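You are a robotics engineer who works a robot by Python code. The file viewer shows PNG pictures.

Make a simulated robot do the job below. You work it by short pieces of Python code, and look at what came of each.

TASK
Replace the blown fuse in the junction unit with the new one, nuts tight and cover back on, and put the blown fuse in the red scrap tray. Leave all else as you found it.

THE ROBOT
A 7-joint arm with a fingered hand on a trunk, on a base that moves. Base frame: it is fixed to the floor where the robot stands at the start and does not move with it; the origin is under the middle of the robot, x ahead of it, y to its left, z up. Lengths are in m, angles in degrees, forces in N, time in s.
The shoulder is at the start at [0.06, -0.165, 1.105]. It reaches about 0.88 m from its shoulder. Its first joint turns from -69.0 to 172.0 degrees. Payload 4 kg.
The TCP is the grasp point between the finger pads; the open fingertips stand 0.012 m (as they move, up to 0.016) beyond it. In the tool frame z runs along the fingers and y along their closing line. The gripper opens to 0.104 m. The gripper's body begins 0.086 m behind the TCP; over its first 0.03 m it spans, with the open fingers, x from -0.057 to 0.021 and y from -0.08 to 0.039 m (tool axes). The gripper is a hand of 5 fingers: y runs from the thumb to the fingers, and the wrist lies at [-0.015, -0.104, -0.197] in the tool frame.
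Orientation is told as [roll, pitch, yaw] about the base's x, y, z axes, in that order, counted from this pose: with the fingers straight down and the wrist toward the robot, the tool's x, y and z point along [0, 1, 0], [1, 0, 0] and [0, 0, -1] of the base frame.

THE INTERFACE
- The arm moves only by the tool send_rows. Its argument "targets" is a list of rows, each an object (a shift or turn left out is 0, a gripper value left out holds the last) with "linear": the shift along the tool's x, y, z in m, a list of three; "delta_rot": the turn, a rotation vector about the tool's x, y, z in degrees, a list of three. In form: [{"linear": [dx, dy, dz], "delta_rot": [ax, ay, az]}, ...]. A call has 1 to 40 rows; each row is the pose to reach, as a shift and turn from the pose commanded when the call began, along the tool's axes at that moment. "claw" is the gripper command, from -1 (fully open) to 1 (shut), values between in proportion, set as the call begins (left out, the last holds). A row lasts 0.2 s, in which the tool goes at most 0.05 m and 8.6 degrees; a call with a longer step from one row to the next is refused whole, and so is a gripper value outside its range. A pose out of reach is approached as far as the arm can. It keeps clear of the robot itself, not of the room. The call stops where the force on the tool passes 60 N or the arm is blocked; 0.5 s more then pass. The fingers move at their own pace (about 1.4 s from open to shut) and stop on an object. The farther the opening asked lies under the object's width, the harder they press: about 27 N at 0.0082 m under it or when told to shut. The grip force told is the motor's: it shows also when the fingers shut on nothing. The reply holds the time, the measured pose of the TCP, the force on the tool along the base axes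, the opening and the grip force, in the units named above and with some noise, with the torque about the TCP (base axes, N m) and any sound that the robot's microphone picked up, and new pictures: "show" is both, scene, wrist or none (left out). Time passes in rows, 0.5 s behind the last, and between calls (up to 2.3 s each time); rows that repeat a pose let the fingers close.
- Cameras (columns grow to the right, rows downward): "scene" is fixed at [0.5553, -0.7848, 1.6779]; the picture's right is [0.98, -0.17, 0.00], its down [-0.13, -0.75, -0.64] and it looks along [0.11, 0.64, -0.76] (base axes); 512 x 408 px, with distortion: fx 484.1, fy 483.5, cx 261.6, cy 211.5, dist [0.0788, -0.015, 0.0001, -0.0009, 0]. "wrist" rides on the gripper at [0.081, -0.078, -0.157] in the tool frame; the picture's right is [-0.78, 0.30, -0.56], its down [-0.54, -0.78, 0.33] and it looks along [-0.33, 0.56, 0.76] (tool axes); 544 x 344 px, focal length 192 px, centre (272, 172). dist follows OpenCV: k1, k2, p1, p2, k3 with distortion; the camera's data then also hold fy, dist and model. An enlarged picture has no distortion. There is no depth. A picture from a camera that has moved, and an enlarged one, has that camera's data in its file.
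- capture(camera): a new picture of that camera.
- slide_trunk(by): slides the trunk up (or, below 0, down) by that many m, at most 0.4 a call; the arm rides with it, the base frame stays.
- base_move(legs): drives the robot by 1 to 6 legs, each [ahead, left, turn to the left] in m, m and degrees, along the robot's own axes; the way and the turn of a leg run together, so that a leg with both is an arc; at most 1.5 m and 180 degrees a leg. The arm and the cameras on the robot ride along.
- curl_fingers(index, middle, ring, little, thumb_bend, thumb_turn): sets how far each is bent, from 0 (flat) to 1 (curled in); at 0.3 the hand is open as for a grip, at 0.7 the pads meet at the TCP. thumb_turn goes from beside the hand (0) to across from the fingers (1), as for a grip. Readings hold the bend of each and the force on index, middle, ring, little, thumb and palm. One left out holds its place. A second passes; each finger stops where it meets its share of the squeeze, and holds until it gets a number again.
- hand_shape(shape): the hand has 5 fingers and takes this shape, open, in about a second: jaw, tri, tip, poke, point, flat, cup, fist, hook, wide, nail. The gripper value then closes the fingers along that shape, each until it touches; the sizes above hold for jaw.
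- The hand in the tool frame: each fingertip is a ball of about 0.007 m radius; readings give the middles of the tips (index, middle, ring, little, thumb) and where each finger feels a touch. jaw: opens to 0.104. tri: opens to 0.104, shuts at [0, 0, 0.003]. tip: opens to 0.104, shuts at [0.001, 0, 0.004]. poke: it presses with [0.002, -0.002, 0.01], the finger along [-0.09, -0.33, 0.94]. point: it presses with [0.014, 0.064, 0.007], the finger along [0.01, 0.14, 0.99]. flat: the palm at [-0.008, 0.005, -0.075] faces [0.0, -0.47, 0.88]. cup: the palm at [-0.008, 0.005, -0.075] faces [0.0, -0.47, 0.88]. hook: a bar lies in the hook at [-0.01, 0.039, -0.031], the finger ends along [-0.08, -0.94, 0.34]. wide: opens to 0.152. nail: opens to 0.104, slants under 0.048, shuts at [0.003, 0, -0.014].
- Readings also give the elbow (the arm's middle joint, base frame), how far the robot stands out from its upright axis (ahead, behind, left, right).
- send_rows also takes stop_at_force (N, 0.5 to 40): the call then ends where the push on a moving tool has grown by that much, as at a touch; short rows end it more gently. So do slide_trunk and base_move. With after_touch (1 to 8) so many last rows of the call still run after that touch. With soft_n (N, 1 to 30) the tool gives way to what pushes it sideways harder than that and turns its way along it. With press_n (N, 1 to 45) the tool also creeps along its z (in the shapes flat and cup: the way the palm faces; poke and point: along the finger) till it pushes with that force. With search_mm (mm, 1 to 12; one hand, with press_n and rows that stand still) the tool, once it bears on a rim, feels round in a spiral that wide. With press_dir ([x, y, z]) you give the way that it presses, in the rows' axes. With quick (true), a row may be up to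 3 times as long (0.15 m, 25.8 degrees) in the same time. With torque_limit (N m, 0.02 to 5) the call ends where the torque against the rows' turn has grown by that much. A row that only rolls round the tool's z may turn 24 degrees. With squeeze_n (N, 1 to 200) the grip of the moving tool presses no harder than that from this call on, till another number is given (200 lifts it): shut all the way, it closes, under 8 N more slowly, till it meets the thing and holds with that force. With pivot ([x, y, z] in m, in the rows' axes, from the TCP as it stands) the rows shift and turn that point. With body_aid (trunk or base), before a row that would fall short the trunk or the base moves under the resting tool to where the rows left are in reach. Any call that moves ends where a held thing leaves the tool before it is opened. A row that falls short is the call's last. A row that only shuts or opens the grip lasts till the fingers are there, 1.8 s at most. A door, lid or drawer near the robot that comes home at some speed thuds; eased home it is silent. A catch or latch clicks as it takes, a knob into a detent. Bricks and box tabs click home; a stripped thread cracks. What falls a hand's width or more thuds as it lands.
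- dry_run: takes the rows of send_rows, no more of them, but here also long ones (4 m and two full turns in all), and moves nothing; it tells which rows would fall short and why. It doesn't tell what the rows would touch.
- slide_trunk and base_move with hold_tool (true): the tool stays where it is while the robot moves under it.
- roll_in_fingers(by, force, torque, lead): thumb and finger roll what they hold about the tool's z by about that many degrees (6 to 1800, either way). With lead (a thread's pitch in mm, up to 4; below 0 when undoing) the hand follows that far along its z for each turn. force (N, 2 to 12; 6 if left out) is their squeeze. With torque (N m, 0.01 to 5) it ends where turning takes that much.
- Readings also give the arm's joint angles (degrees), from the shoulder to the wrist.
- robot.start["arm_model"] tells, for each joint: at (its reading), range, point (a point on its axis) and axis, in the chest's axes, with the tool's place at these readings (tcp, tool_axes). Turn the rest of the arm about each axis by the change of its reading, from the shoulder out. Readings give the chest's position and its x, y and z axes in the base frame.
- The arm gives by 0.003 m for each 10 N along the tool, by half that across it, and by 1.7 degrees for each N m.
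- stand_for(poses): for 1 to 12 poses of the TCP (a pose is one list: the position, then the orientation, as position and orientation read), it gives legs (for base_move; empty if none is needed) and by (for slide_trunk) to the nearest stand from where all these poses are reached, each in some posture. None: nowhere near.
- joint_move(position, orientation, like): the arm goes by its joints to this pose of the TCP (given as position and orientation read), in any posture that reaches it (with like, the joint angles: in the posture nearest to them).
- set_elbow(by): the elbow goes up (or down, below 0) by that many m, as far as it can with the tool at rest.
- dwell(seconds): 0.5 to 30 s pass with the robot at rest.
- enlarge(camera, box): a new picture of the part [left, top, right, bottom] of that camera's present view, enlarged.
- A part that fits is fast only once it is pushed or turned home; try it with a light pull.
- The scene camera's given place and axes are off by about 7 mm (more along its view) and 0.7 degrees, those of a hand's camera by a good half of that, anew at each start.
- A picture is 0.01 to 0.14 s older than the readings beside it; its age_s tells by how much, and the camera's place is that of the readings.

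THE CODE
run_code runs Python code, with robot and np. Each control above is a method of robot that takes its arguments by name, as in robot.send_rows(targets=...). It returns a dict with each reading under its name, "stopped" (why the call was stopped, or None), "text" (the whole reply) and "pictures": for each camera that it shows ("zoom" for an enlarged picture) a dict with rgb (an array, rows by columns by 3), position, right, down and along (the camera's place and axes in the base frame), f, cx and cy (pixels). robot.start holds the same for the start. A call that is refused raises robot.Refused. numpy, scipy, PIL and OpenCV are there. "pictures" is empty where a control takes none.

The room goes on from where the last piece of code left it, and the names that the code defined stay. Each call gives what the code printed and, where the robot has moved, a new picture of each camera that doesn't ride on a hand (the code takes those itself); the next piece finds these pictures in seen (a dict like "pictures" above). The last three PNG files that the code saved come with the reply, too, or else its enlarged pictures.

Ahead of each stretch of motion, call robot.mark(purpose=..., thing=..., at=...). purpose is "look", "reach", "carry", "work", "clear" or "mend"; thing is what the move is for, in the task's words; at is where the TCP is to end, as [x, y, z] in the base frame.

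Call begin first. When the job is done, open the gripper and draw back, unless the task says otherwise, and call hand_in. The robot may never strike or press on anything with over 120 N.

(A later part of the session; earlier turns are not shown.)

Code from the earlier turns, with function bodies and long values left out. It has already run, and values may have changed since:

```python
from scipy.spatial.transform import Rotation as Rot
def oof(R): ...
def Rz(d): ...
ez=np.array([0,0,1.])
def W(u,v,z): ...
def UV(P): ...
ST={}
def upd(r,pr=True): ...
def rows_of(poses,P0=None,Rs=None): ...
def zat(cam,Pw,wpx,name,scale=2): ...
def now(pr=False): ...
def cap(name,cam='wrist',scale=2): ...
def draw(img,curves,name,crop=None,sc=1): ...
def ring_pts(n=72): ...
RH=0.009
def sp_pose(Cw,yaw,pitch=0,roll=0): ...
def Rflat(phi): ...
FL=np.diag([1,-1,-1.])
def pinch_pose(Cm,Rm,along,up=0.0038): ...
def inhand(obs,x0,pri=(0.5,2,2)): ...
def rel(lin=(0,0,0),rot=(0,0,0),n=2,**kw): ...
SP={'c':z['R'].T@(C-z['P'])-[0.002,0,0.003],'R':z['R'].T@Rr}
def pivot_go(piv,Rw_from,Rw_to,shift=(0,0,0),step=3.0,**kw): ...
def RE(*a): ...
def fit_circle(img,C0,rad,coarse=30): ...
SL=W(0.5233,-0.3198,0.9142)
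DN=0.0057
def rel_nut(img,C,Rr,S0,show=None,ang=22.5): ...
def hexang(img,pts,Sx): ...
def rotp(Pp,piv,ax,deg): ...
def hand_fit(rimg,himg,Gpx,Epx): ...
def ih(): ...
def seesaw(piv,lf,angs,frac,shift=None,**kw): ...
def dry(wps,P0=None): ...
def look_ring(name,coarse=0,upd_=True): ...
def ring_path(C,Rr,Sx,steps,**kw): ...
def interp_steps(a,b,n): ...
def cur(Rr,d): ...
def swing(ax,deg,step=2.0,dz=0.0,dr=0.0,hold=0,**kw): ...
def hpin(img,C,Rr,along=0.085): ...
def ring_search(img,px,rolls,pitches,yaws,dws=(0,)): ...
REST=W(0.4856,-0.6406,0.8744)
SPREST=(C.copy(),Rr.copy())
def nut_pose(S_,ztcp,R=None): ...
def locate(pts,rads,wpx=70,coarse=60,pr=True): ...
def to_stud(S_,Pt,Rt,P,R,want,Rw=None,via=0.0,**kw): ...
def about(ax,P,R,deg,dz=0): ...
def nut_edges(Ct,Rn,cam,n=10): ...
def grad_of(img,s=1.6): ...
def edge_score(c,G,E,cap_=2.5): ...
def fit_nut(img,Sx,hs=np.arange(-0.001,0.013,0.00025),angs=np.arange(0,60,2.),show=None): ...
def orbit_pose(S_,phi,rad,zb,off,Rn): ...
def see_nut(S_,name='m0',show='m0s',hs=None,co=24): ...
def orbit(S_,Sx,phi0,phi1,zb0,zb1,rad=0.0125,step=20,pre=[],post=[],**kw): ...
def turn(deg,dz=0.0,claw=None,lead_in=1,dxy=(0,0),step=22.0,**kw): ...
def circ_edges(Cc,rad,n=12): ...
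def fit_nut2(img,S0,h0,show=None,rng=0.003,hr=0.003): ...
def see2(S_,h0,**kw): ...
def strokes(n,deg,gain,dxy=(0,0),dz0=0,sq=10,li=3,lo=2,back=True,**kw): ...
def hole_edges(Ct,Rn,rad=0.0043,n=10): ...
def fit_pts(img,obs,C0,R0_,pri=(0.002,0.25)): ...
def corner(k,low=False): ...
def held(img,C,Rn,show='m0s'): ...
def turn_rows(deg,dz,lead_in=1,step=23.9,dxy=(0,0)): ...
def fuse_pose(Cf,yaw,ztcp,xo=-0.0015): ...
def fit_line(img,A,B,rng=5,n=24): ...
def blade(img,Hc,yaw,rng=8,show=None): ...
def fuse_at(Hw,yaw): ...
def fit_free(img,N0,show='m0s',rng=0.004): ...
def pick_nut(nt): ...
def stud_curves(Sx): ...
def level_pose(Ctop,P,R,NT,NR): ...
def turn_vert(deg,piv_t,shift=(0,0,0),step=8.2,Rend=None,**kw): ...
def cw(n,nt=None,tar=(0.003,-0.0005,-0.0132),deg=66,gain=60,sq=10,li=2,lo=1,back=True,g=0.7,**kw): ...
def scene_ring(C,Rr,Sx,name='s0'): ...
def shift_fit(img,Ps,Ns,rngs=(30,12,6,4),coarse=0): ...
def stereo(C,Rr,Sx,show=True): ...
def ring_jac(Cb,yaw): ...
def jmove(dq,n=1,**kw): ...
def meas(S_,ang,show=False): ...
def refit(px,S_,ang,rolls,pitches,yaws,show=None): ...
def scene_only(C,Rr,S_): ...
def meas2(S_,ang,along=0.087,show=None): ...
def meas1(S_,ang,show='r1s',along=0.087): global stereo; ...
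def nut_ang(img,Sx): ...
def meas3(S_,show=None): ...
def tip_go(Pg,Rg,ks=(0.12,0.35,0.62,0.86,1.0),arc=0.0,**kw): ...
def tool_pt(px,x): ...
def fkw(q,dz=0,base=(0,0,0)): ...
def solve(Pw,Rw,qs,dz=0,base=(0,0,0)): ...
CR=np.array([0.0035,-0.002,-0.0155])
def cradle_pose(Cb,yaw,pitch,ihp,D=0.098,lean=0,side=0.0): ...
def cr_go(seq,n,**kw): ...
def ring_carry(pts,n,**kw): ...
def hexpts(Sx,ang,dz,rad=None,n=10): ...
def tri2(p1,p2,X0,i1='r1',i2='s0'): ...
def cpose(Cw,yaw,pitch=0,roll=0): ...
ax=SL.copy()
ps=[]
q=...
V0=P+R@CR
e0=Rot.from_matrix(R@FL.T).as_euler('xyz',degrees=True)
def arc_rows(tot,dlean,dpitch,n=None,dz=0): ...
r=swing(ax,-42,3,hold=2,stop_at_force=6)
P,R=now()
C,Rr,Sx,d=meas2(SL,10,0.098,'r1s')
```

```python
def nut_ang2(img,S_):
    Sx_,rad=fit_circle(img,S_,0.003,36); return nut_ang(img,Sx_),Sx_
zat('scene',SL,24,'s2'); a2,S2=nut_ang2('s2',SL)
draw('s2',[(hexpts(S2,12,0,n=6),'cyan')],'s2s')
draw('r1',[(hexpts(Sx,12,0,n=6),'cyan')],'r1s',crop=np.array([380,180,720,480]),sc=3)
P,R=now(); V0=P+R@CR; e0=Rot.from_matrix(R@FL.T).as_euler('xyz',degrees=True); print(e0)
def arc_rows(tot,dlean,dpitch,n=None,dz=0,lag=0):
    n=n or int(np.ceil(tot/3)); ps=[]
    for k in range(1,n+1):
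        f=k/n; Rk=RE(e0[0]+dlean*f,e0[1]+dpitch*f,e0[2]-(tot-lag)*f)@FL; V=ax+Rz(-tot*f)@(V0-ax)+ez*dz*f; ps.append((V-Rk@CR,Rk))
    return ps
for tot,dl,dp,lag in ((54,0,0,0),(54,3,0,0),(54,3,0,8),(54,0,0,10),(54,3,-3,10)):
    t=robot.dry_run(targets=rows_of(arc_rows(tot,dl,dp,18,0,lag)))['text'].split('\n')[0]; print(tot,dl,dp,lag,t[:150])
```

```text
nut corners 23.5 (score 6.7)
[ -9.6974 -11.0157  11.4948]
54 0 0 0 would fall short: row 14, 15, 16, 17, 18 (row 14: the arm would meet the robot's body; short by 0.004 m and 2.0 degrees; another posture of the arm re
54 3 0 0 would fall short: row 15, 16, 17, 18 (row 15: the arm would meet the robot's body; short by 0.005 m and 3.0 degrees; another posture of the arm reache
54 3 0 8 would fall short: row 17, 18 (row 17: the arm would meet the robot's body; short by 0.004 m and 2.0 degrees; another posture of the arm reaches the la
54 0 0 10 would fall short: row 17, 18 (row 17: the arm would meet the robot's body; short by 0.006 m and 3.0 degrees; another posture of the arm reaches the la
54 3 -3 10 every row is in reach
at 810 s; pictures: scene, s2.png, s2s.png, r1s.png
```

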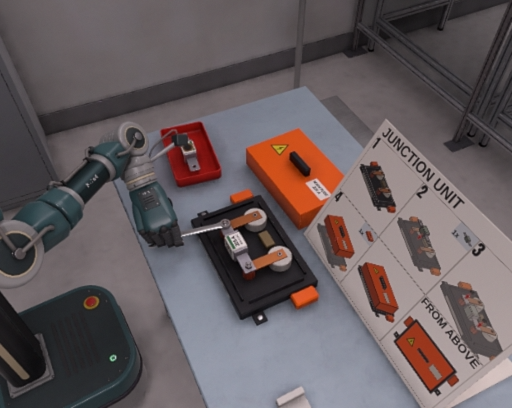

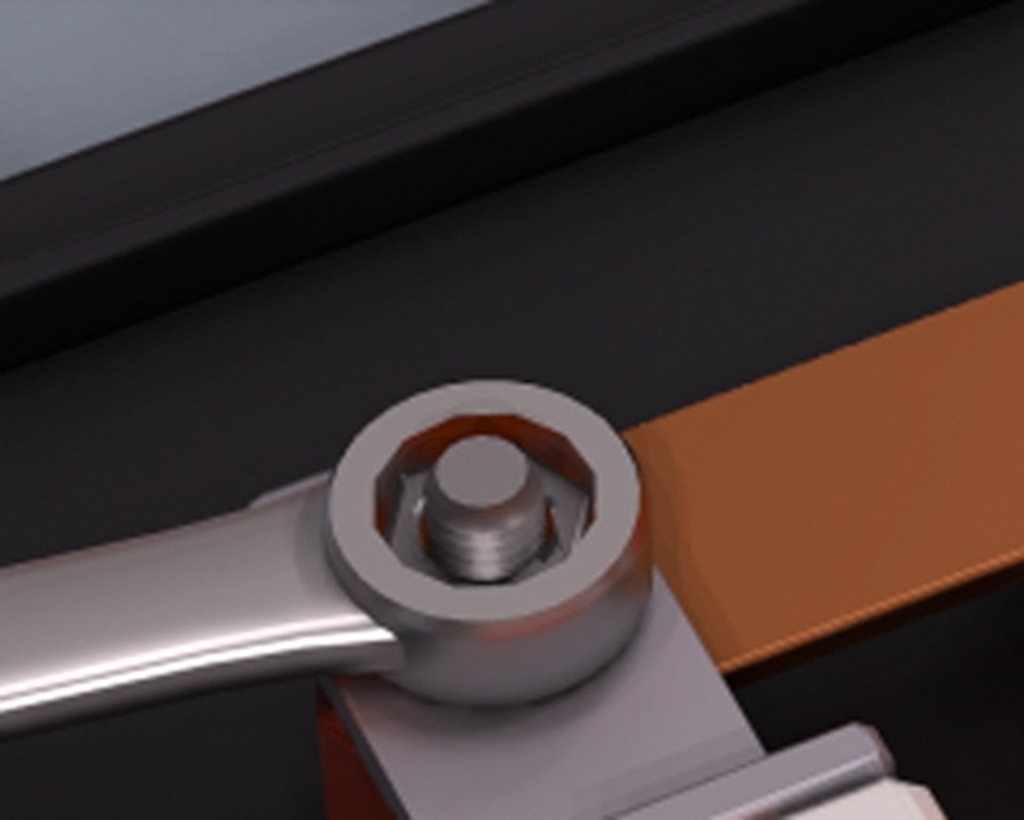

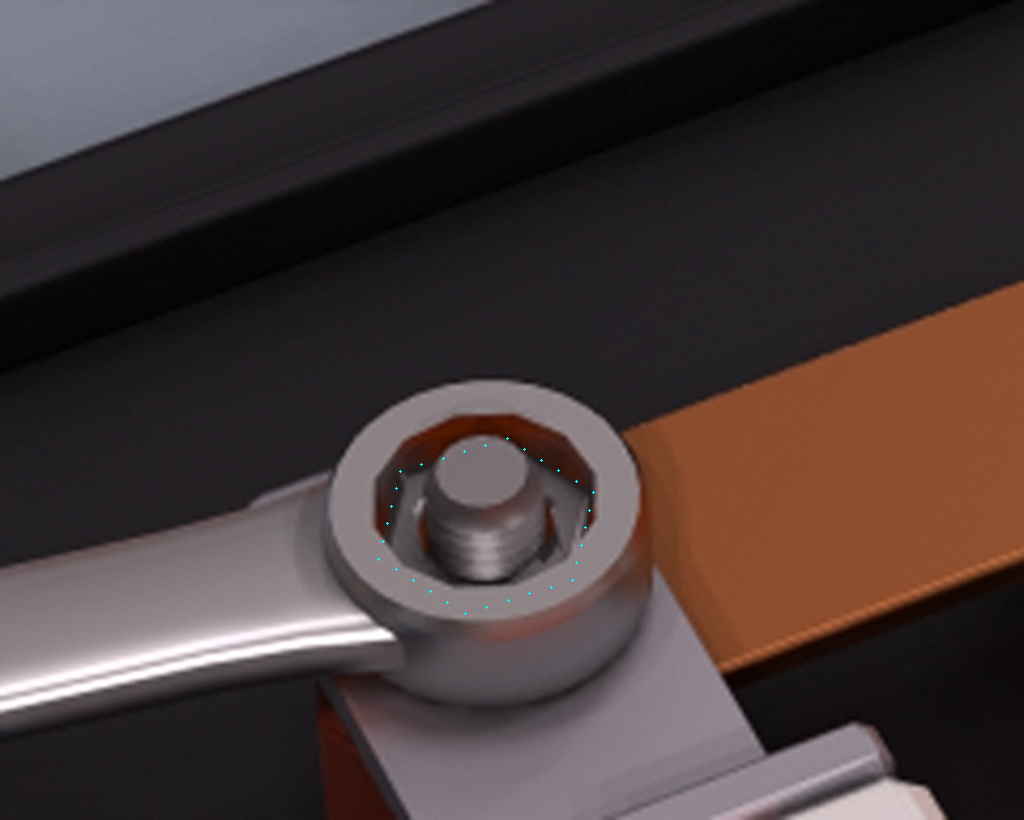

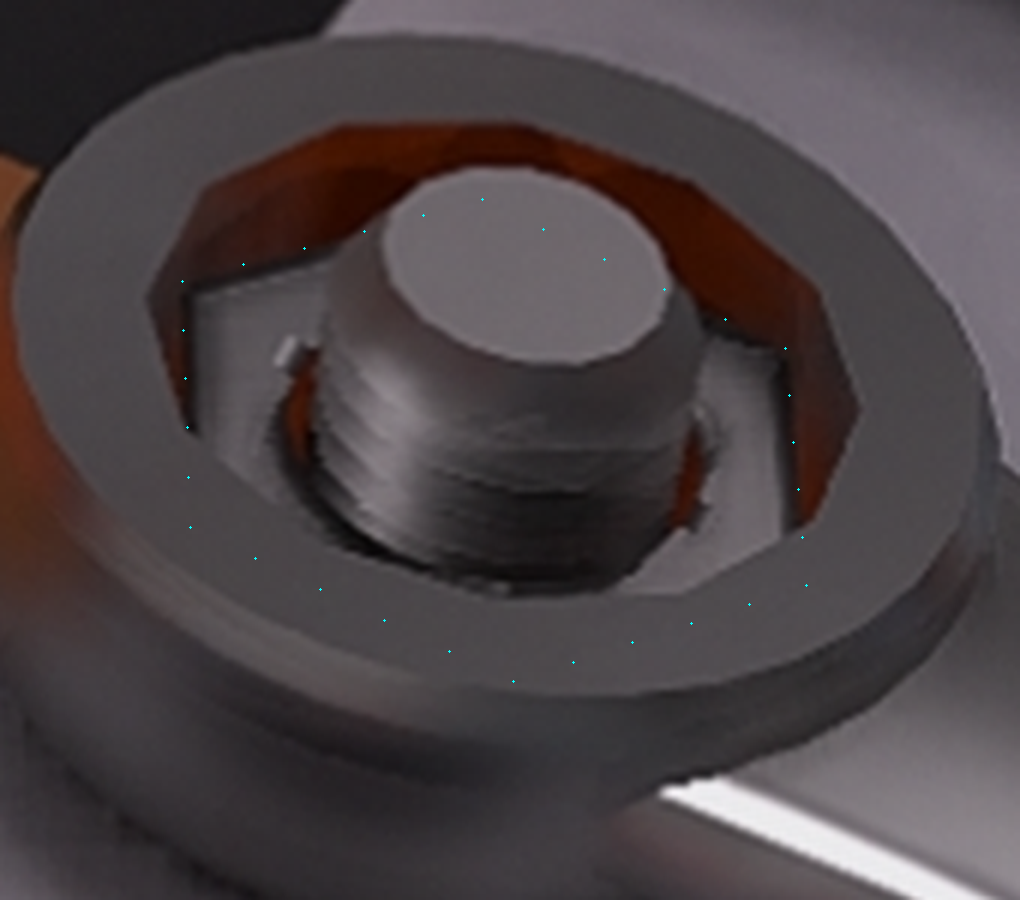

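```python
def torq(r):
    F=np.array(r.get('mean force',r['wrist_force'])); P2=np.array(r['position']); u_=(P2-ax);u_[2]=0;u_/=np.linalg.norm(u_)
    print('   ',r['finger forces'],r['fingertips'][0],r['fingertips'][4],'torque on nut',round(-(np.cross(P2-ax,F)[2]+r['torque'][2]),2),'tangential',round(float(np.cross(u_,F)[2]),2),'radial',round(F@u_,1),r['joint angles'],r['elbow'])
now(); ps=arc_rows(45,2,-1,15,0,7); ps+=[ps[-1]]*2
print(robot.dry_run(targets=rows_of(ps))['text'].split('\n')[0])
robot.mark(purpose='work',thing='tighten the left nut',at=[float(x) for x in ps[-1][0]])
r=upd(robot.send_rows(targets=rows_of(ps),stop_at_force=6)); torq(r)
P,R=now(); SP.update(c=R.T@(Sx+[0,0,RH-DN-0.006]-P),R=R.T@RE(0,2,-33))
C,Rr,Sx,d=meas2(SL,-29,0.098,'r1s'); print(np.round(cur(Rr,d),1))
z=cap('w0')
```

```text
every row is in reach
t 813.2 P [0.513, -0.1022, 0.8821] uv [ 0.4637 -0.2421  0.8821] o [12.2, -7.7, -118.0] F [0.6, -2.7, -1.8] T [0.11, 0.05, 0.05] w 0.0001 ff 9.1 stop None
    ['mean force: [-1.0, -3.51, -1.14]', 'touch: [-, [-0.0116, 0.0099, -0.0273], [-0.0327, 0.0063, -0.0384], -, -]', "joints allow a turn about the tool's z of: [0.0, -360.0]"]
    [0.1, 0.4, 3.9, 0.0, 0.1, 0.0] [0.0038, 0.0029, -0.0137] [0.0027, -0.0075, -0.0144] torque on nut -0.38 tangential 3.41 radial -1.3 [8.7, -10.3, 0.4, 82.6, -51.0, -115.5, 132.2] [0.2235, -0.0781, 1.0674]
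fit 0.20 in-hand rpy [ 6.3 13.2 -7.1]
stud [ 0.5237 -0.3187  0.9142] 2.96 ring bottom rel. nut top: fwd 0.0 left -0.0 up -6.4
stereo: fwd -0.0 left 0.0 up -6.3 rpy 0.3 0.0 -35.3 | depth -0.1 resid 0.0 fits 0.5 0.4
handle at pinch, tool frame [ 0.005   0.0043 -0.0242]
[ -0.    0.   -6.3   0.3   0.  -35.3]
at 813 s; pictures: scene, s0.png, s0s.png, w0.png
```

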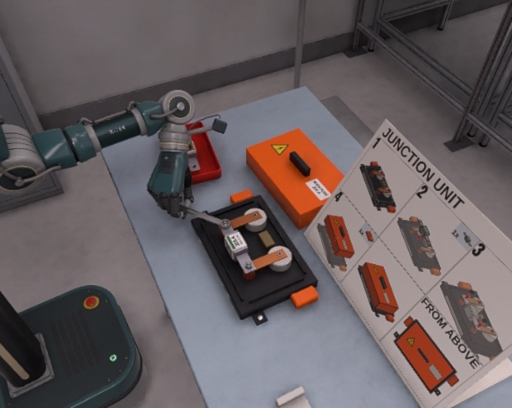

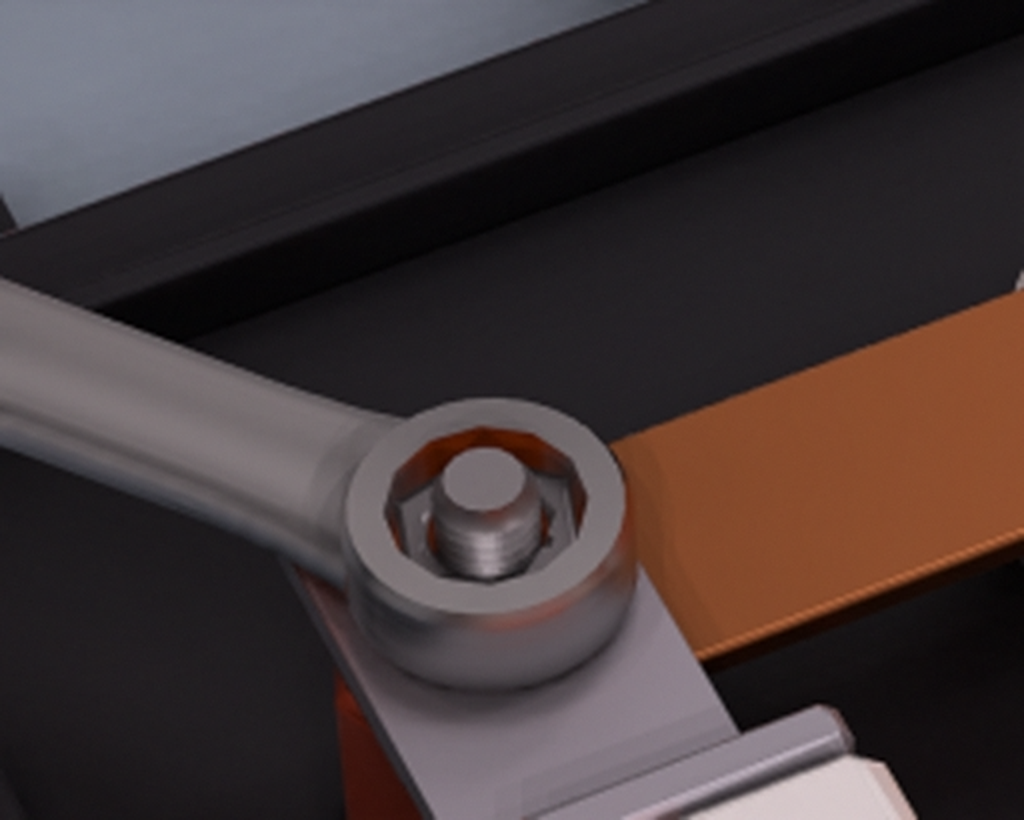

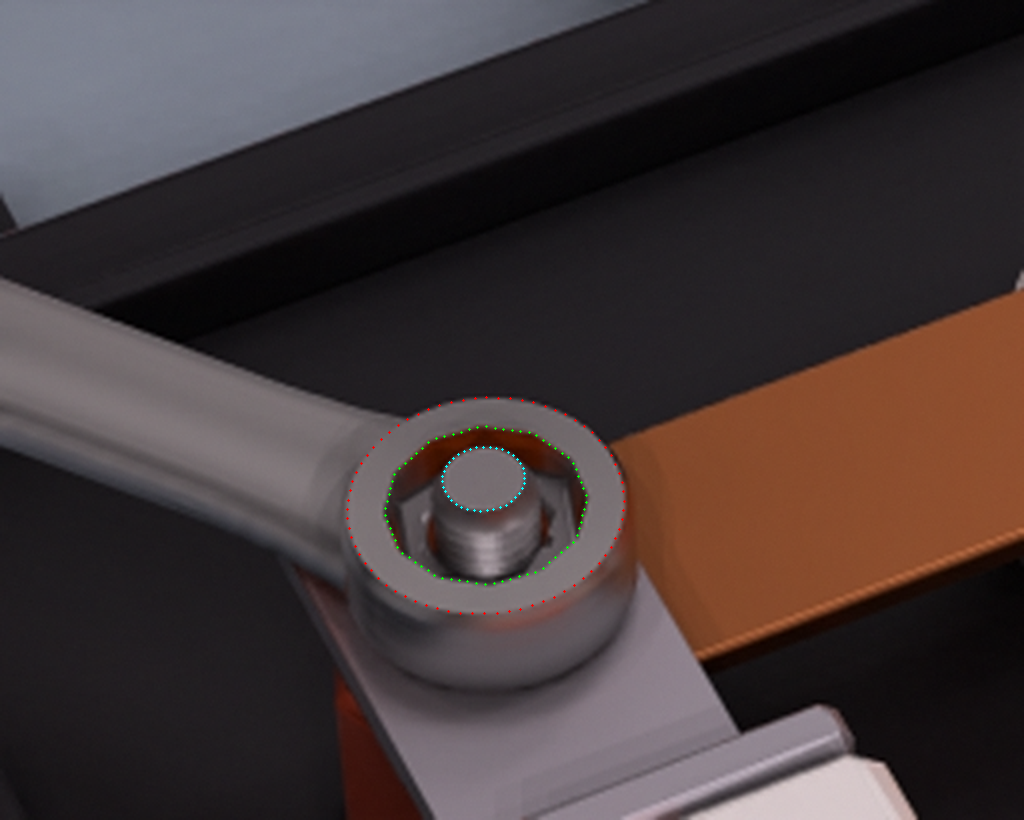

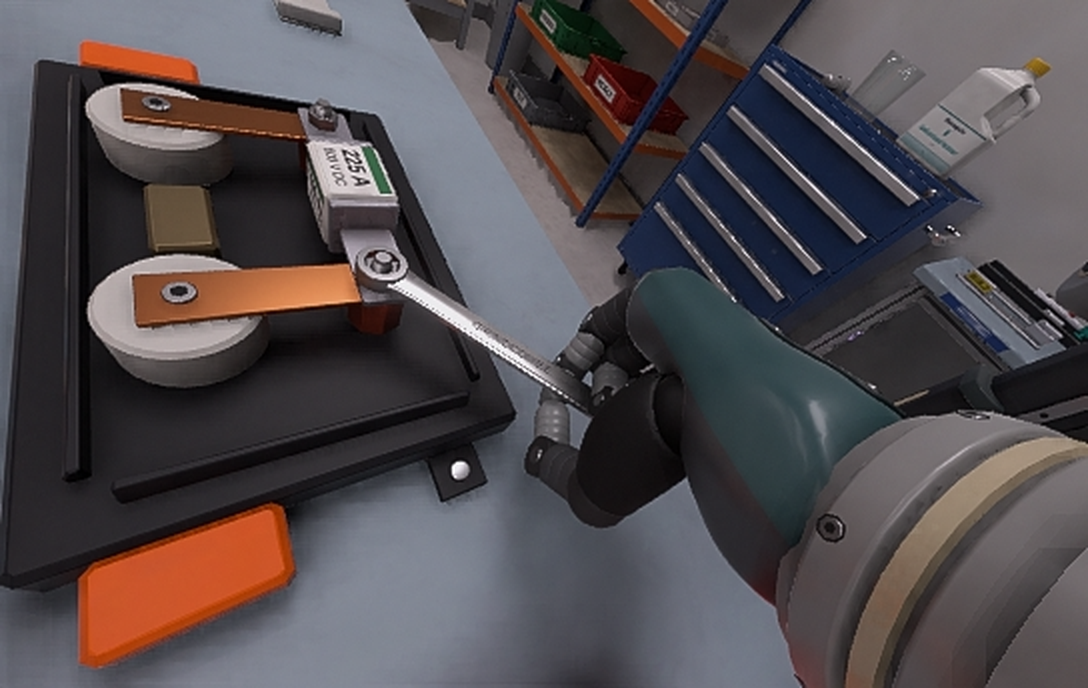

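```python
P,R=now(); V0=P+R@CR; e0=Rot.from_matrix(R@FL.T).as_euler('xyz',degrees=True); print(e0, ST['r']['trunk travel left (down, up)'])
for tot,dl,dp,lag,dz in ((10,0,0,0,0),(10,0,0,5,0),(10,2,0,5,0),(10,3,-2,4,0),(10,4,-2,0,0),(10,6,-3,0,0),(10,0,0,10,0),(4,2,-4,-4,0.01),(4,4,-4,-4,0.01),(4,4,-6,-2,0.01),(4,0,-6,0,0.01)):
    t=robot.dry_run(targets=rows_of(arc_rows(tot,dl,dp,10,dz,lag)))['text'].split('\n')[0]; print(tot,dl,dp,lag,dz,t[:130])
draw('r1',[(hexpts(Sx,-31,0,n=6),'cyan')],'r1s',crop=np.array([380,180,720,480]),sc=3)
```

```text
[ -7.7312 -12.1796 -26.6832] [-0.892, 0.018]
10 0 0 0 0 would fall short: row 6, 7, 8, 9, 10 (row 6: the arm would meet the robot's body; short by 0.005 m and 2.0 degrees; another postur
10 0 0 5 0 would fall short: row 9, 10 (row 9: the arm would meet the robot's body; short by 0.003 m and 1.0 degrees; another posture of the 
10 2 0 5 0 every row is in reach
10 3 -2 4 0 every row is in reach
10 4 -2 0 0 every row is in reach
10 6 -3 0 0 every row is in reach
10 0 0 10 0 every row is in reach
4 2 -4 -4 0.01 would fall short: row 10 (row 10: the arm would meet the robot's body; short by 0.004 m and 3.0 degrees; another posture of the ar
4 4 -4 -4 0.01 every row is in reach
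4 4 -6 -2 0.01 every row is in reach
4 0 -6 0 0.01 every row is in reach
at 813 s; pictures: scene, r1s.png
```

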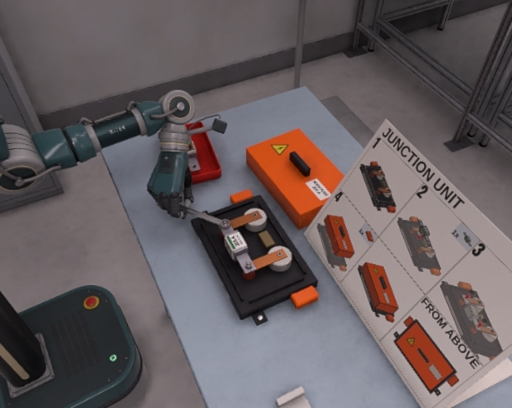

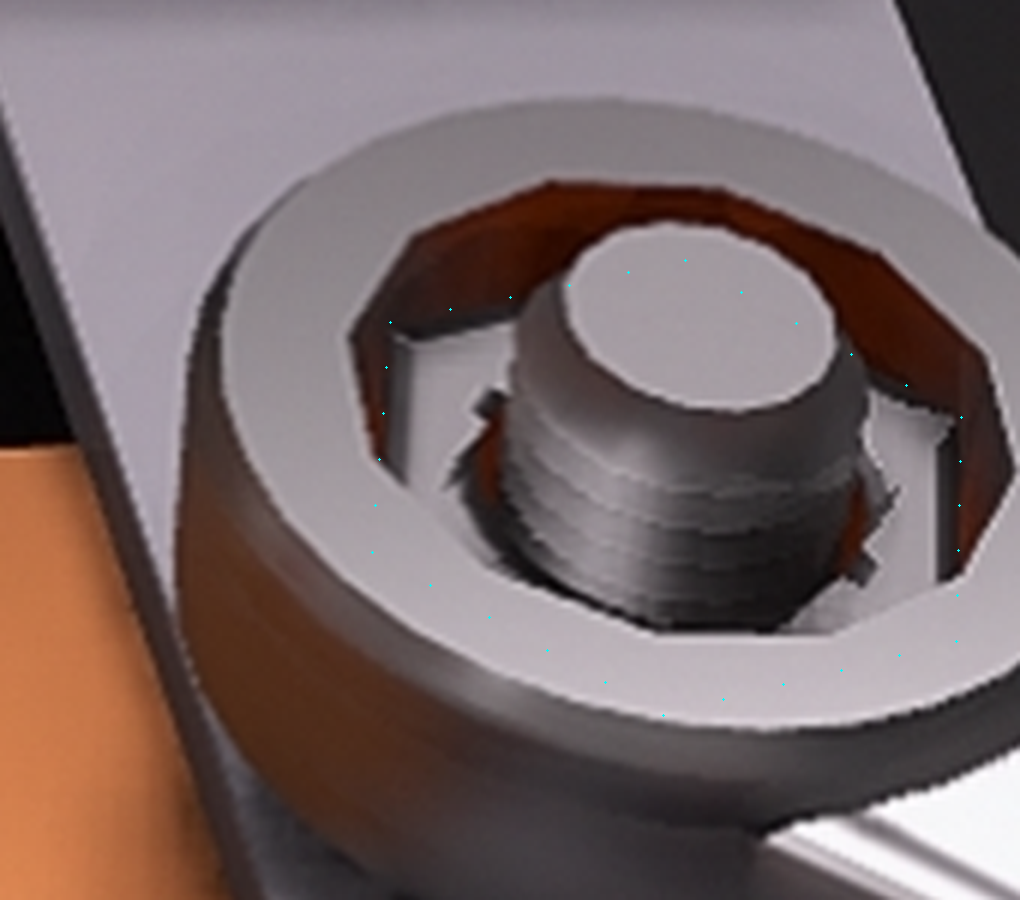

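```python
now(); ps=arc_rows(9,3.5,-1.5,5,0,0.5); ps+=[ps[-1]]*2
print(robot.dry_run(targets=rows_of(ps))['text'].split('\n')[0])
robot.mark(purpose='work',thing='tighten the left nut',at=[float(x) for x in ps[-1][0]])
r=upd(robot.send_rows(targets=rows_of(ps),stop_at_force=3)); torq(r)
P,R=now(); SP.update(c=R.T@(Sx+[0,0,RH-DN-0.006]-P),R=R.T@RE(0,0,-43))
C,Rr,Sx,d=meas2(SL,-39,0.098,'r1s'); print(np.round(cur(Rr,d),1))
draw('r1',[(hexpts(Sx,-39,0,n=6),'cyan')],'r1s',crop=np.array([380,180,720,480]),sc=3)
z=cap('w0')
```

```text
every row is in reach
t 814.8 P [0.524, -0.0907, 0.8814] uv [ 0.4775 -0.2341  0.8814] o [13.6, -4.4, -125.6] F [-1.4, -4.6, -0.7] T [0.2, 0.12, 0.06] w 0.0001 ff 9.0 stop None
    ['mean force: [-1.03, -3.97, -0.34]', 'touch: [[0.0038, 0.0041, -0.0164], [-0.0118, 0.0097, -0.0282], [-0.0334, 0.0067, -0.0374], -, -]', "joints allow a turn about the tool's z of: [0.0, -360.0]"]
    [11.9, 0.5, 6.1, 0.0, 0.0, 0.0] [0.0038, 0.0029, -0.0137] [0.0027, -0.0075, -0.0144] torque on nut -0.4 tangential 3.5 radial -2.1 [12.0, -12.4, 4.2, 79.7, -50.0, -115.4, 138.7] [0.238, -0.0586, 1.0758]
fit 0.16 in-hand rpy [ 2.5 13.5 -7. ]
stud [ 0.524  -0.3191  0.9142] 2.98 ring bottom rel. nut top: fwd -0.3 left 0.4 up -5.8
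stereo: fwd -0.0 left -0.0 up -6.4 rpy -0.1 -0.4 -42.5 | depth 0.7 resid 0.0 fits 0.5 0.3
handle at pinch, tool frame [ 0.0046  0.006  -0.0232]
[ -0.   -0.   -6.4  -0.1  -0.4 -42.5]
at 815 s; pictures: scene, s0s.png, r1s.png, w0.png
```

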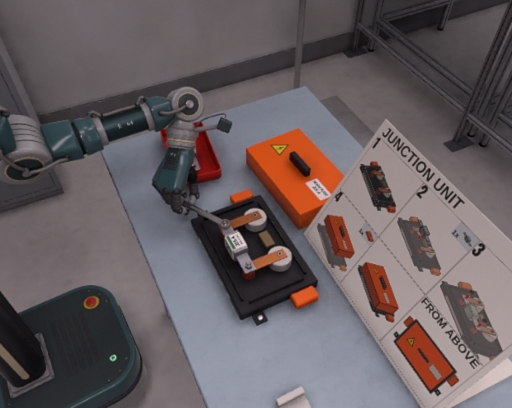

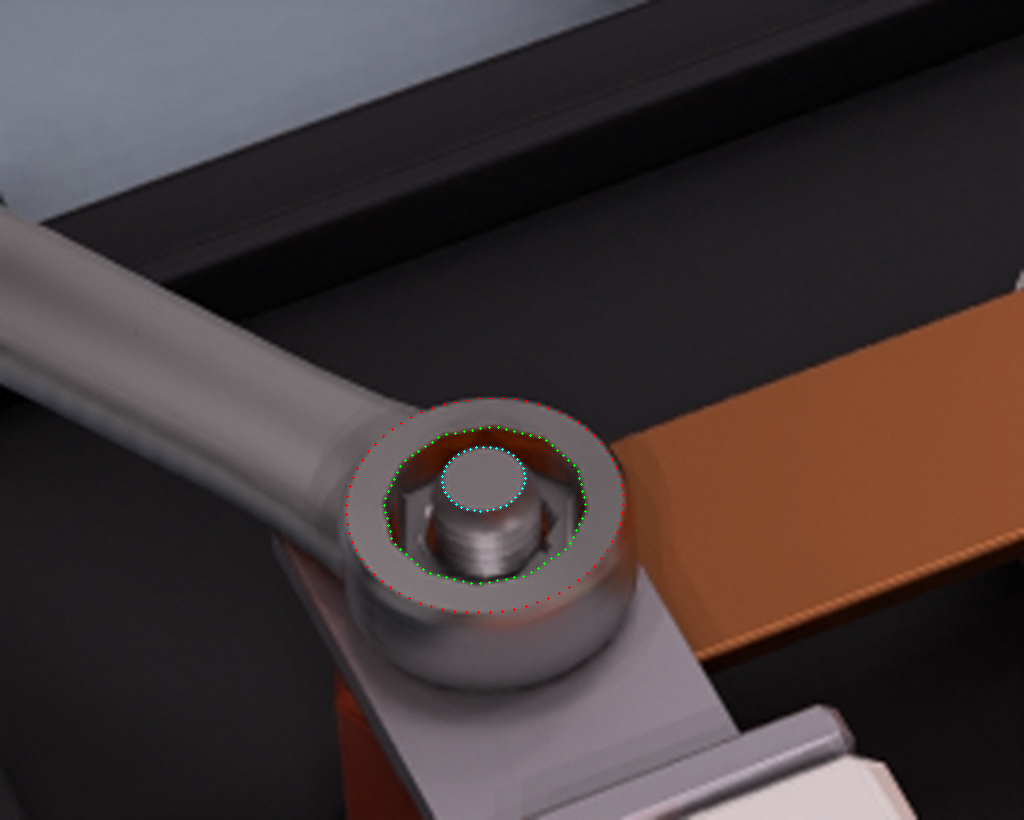

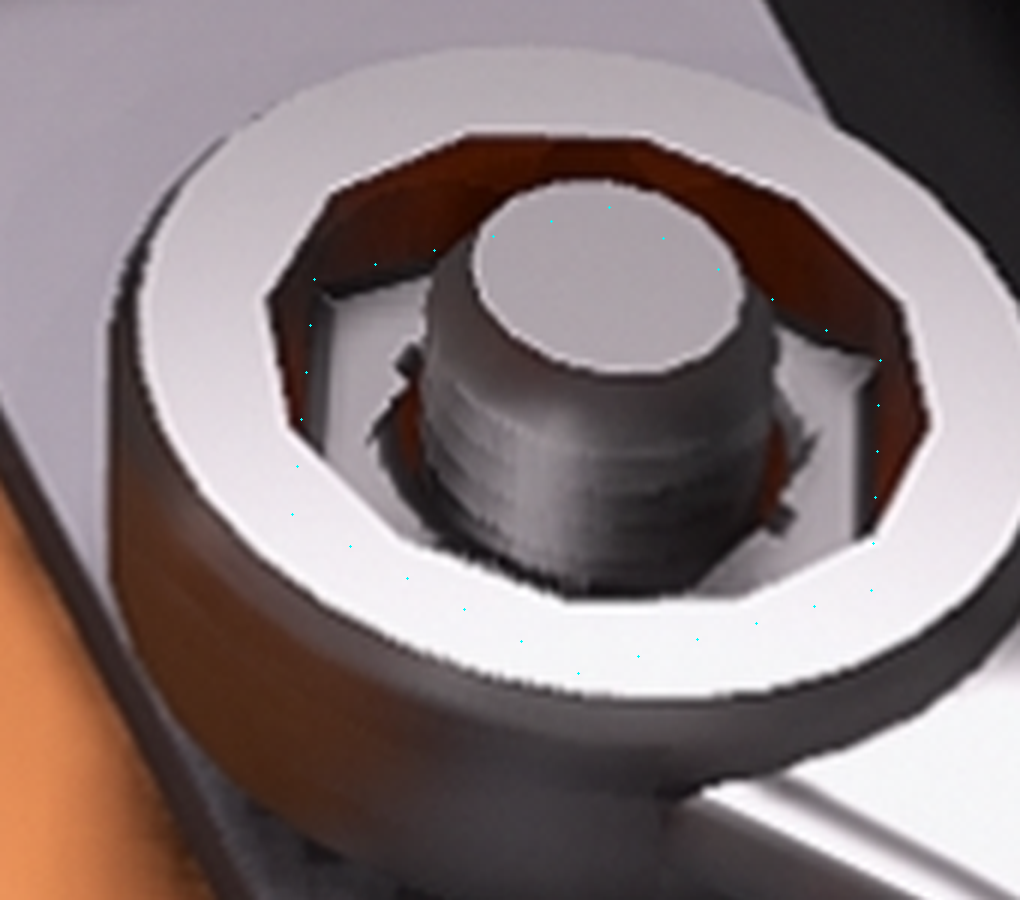

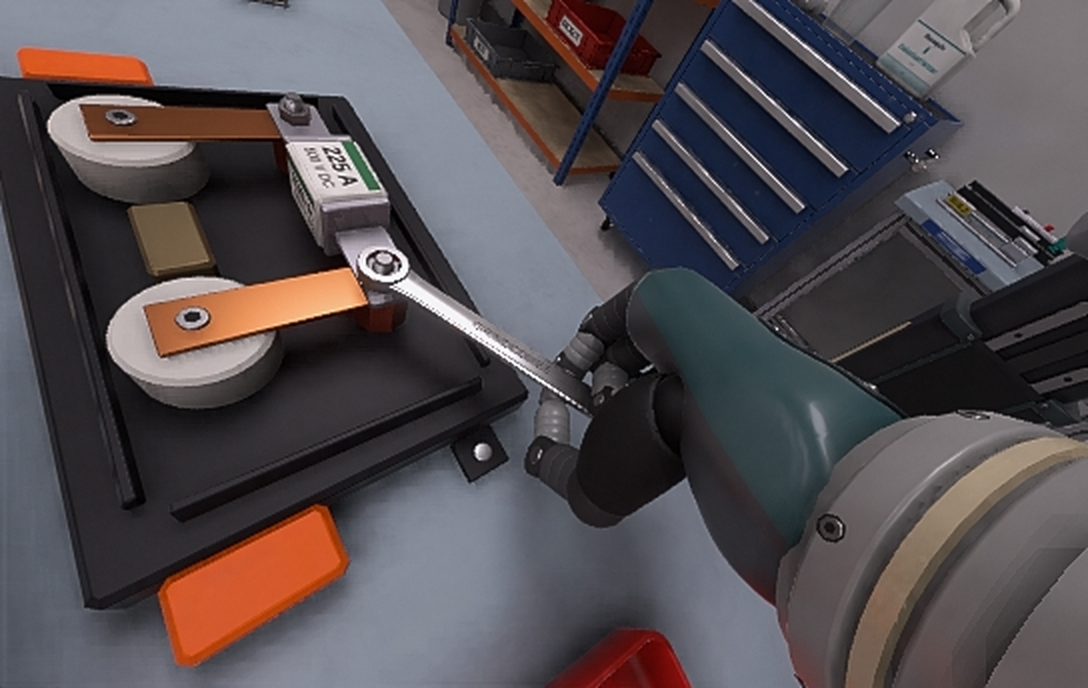

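```python
LANG=-38.0; a=cur(Rr,d); SLx=Sx.copy()
st=[(0,0,-6.3,(0,-0.4,-40.5)),(0,0,-6.3,(0,-0.4,-38.2)),(0,0,-5.5,(0,-0.6,-37.6)),(0,0,-3.5,(0,-1,-37.6)),(0,0,-1,(0,-1.5,-37.6)),(0,0,1.5,(0,-2,-37.6)),(0,0,3.5,(0,-2.5,-37.6))]
robot.mark(purpose='work',thing='spanner off the left nut',at=[float(x) for x in now()[0]+ez*0.008])
r=ring_path(C,Rr,Sx,st,stop_at_force=7); torq(r)
C,Rr=look_ring('r1',36); ih(); print(SP['c']); print(np.round(cur(Rr,C+Rr@[0,0,-RH]-SLx+[0,0,DN]),1))
z=cap('w0'); s=zat('scene',SL,40,'s1')
```

```text
t 816.6 P [0.5217, -0.0972, 0.8907] uv [ 0.4734 -0.2397  0.8907] o [15.7, -4.4, -121.0] F [-0.4, 0.2, -1.0] T [0.0, 0.04, 0.02] w 0.0001 ff 9.0 stop None
    ['touch: [-, [-0.0101, 0.009, -0.0282], -, -, -]', "joints allow a turn about the tool's z of: [0.0, -360.0]"]
    [0.0, 0.7, 0.0, 0.0, 0.0, 0.1] [0.0038, 0.0017, -0.014] [0.0027, -0.0075, -0.0144]
    [0.0, 0.7, 0.0, 0.0, 0.0, 0.1] [0.0038, 0.0017, -0.014] [0.0027, -0.0075, -0.0144] torque on nut -0.03 tangential 0.12 radial 0.4 [8.5, -10.5, 0.1, 84.7, -50.1, -115.0, 136.3] [0.225, -0.0763, 1.0682]
fit 0.19 ring uv [ 0.5246 -0.319   0.9246] rpy(handle frame) [ -7.8  -4.1 -39.1] tool [ 0.1006  0.0188 -0.0071]
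in-hand rpy [-5.7 12.  -8.4]
[ 0.1006  0.0188 -0.0071]
[  0.9  -0.7   7.2  -7.8  -4.1 -39.1]
at 817 s; pictures: scene, r1.png, w0.png, s1.png
```

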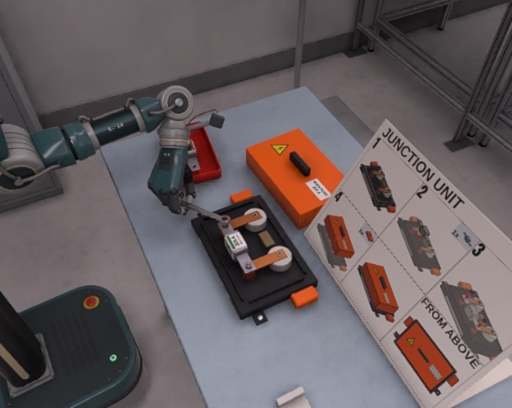

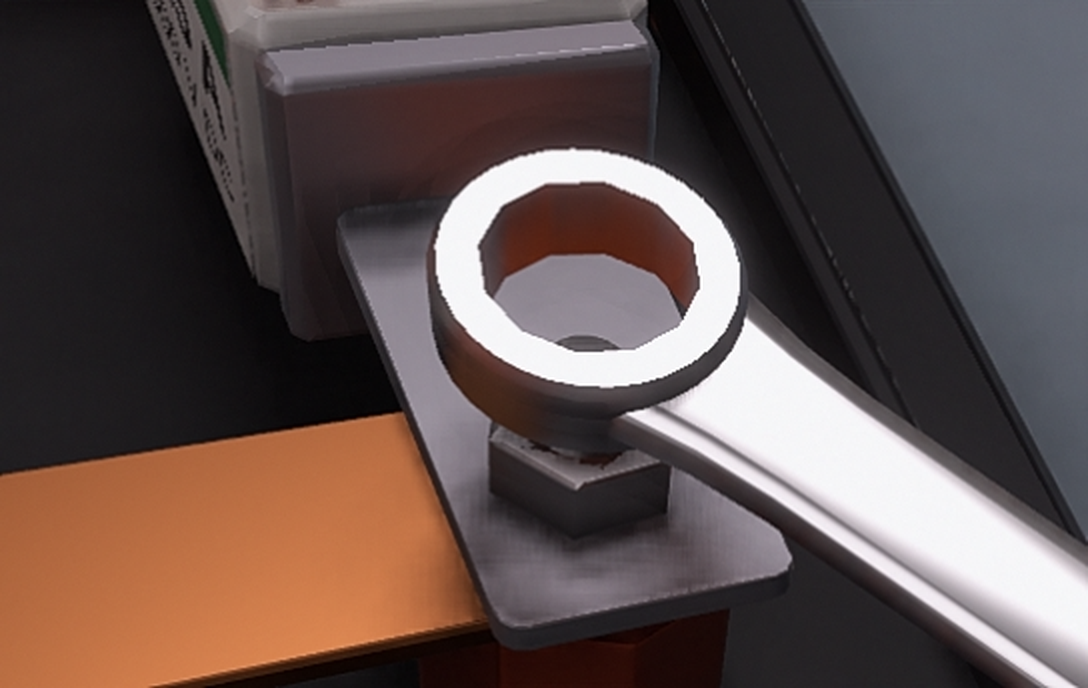

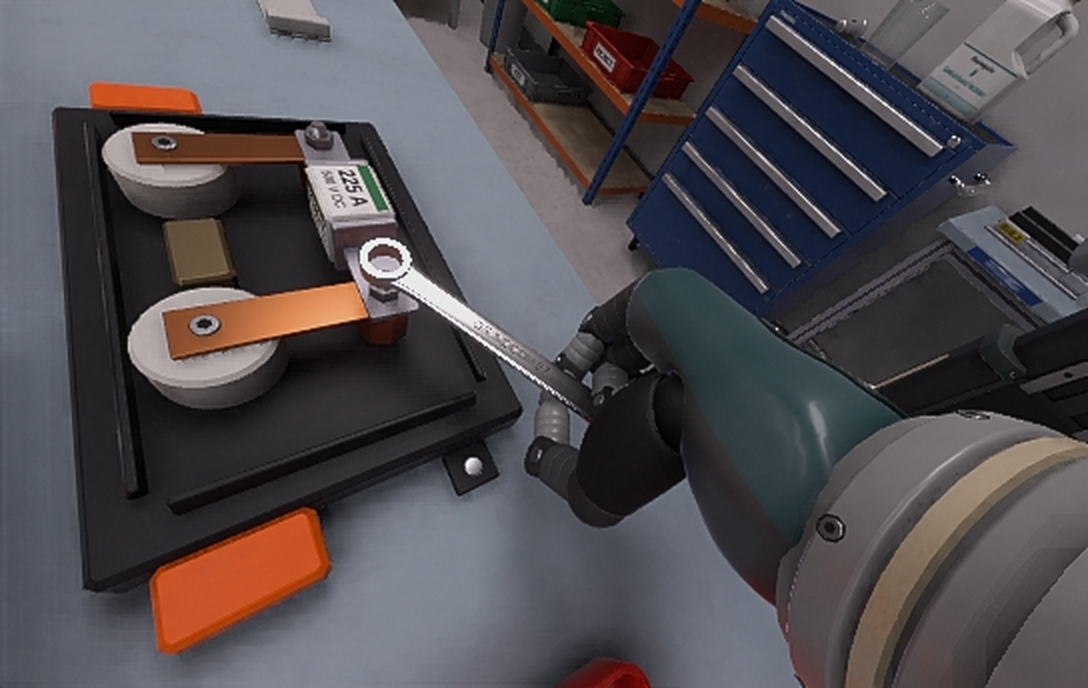

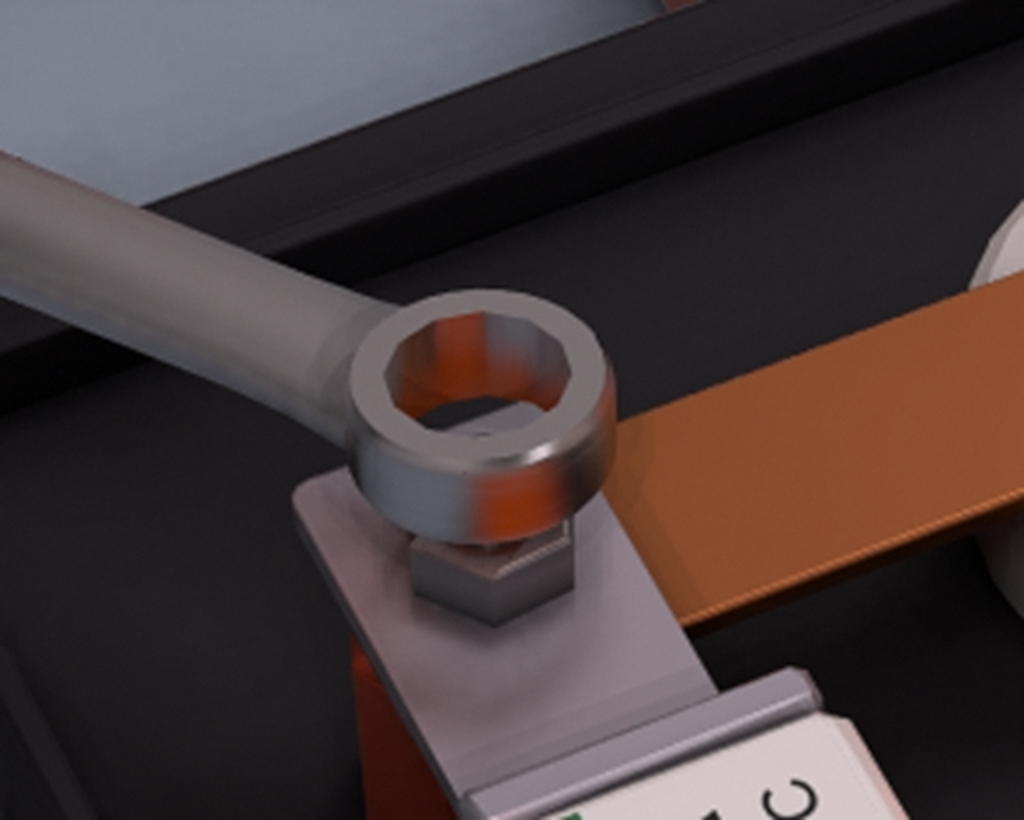

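```python
print(SPREST,REST)
RC=W(0.487,-0.6444,0.8735)
s=zat('scene',W(0.49,-0.71,0.86),110,'s1')
fw=RE(0,0,105.6)[:,0]; lf=np.cross(ez,fw)
draw('s1',[(np.array([RC-fw*t+[0,0,-0.006] for t in np.arange(0,0.166,0.01)]),'red')],'s1s')
q=np.array(ST['r']['joint angles'])
for pitch in (0,6,12):
    Pk,Rk=sp_pose(RC+fw*0.022+ez*(0.005-0.098*np.sin(np.radians(pitch))*0),105.6,pitch,0); out=[]
    for dz in (0.15,0.08,0,-0.05):
        qq,e=solve(Pk,Rk,np.array([20,70,-30,40,0,-60,60.]),dz); out.append((round(float(e),1),int(qq[3])))
    print(pitch,out,qq.round(0),UV(Pk),oof(Rk))
print(robot.stand_for(poses=[list(map(float,Pk))+list(map(float,oof(Rk)))])['text'])
```

```text
(array([ 0.6483, -0.4818,  0.8735]), array([[-0.2688, -0.9627,  0.0317],
       [ 0.9632, -0.2686,  0.0113],
       [-0.0023,  0.0336,  0.9994]])) [ 0.6459 -0.4786  0.8744]
0 [(35.3, 7), (19.0, 7), (5.6, 7), (0.0, 13)] [ 43.  64.  19.  14.  59. -83. -70.] [ 0.4793 -0.7209  0.8509] [12.653   3.9115 23.8293]
6 [(24.5, 7), (8.7, 7), (0.0, 25), (0.0, 35)] [ 21.  63.  26.  36.  67. -82. -59.] [ 0.4793 -0.7233  0.8613] [ 6.6945  4.7477 23.3791]
12 [(13.2, 7), (0.0, 19), (0.0, 41), (0.0, 47)] [ 11.  62.  31.  48.  67. -79. -54.] [ 0.4793 -0.7245  0.872 ] [ 0.7219  5.5327 22.8435]
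legs: [[0.0, -0.15, 0.0]]
by: -0.1
at 817 s; pictures: scene, s1.png, s1s.png
```

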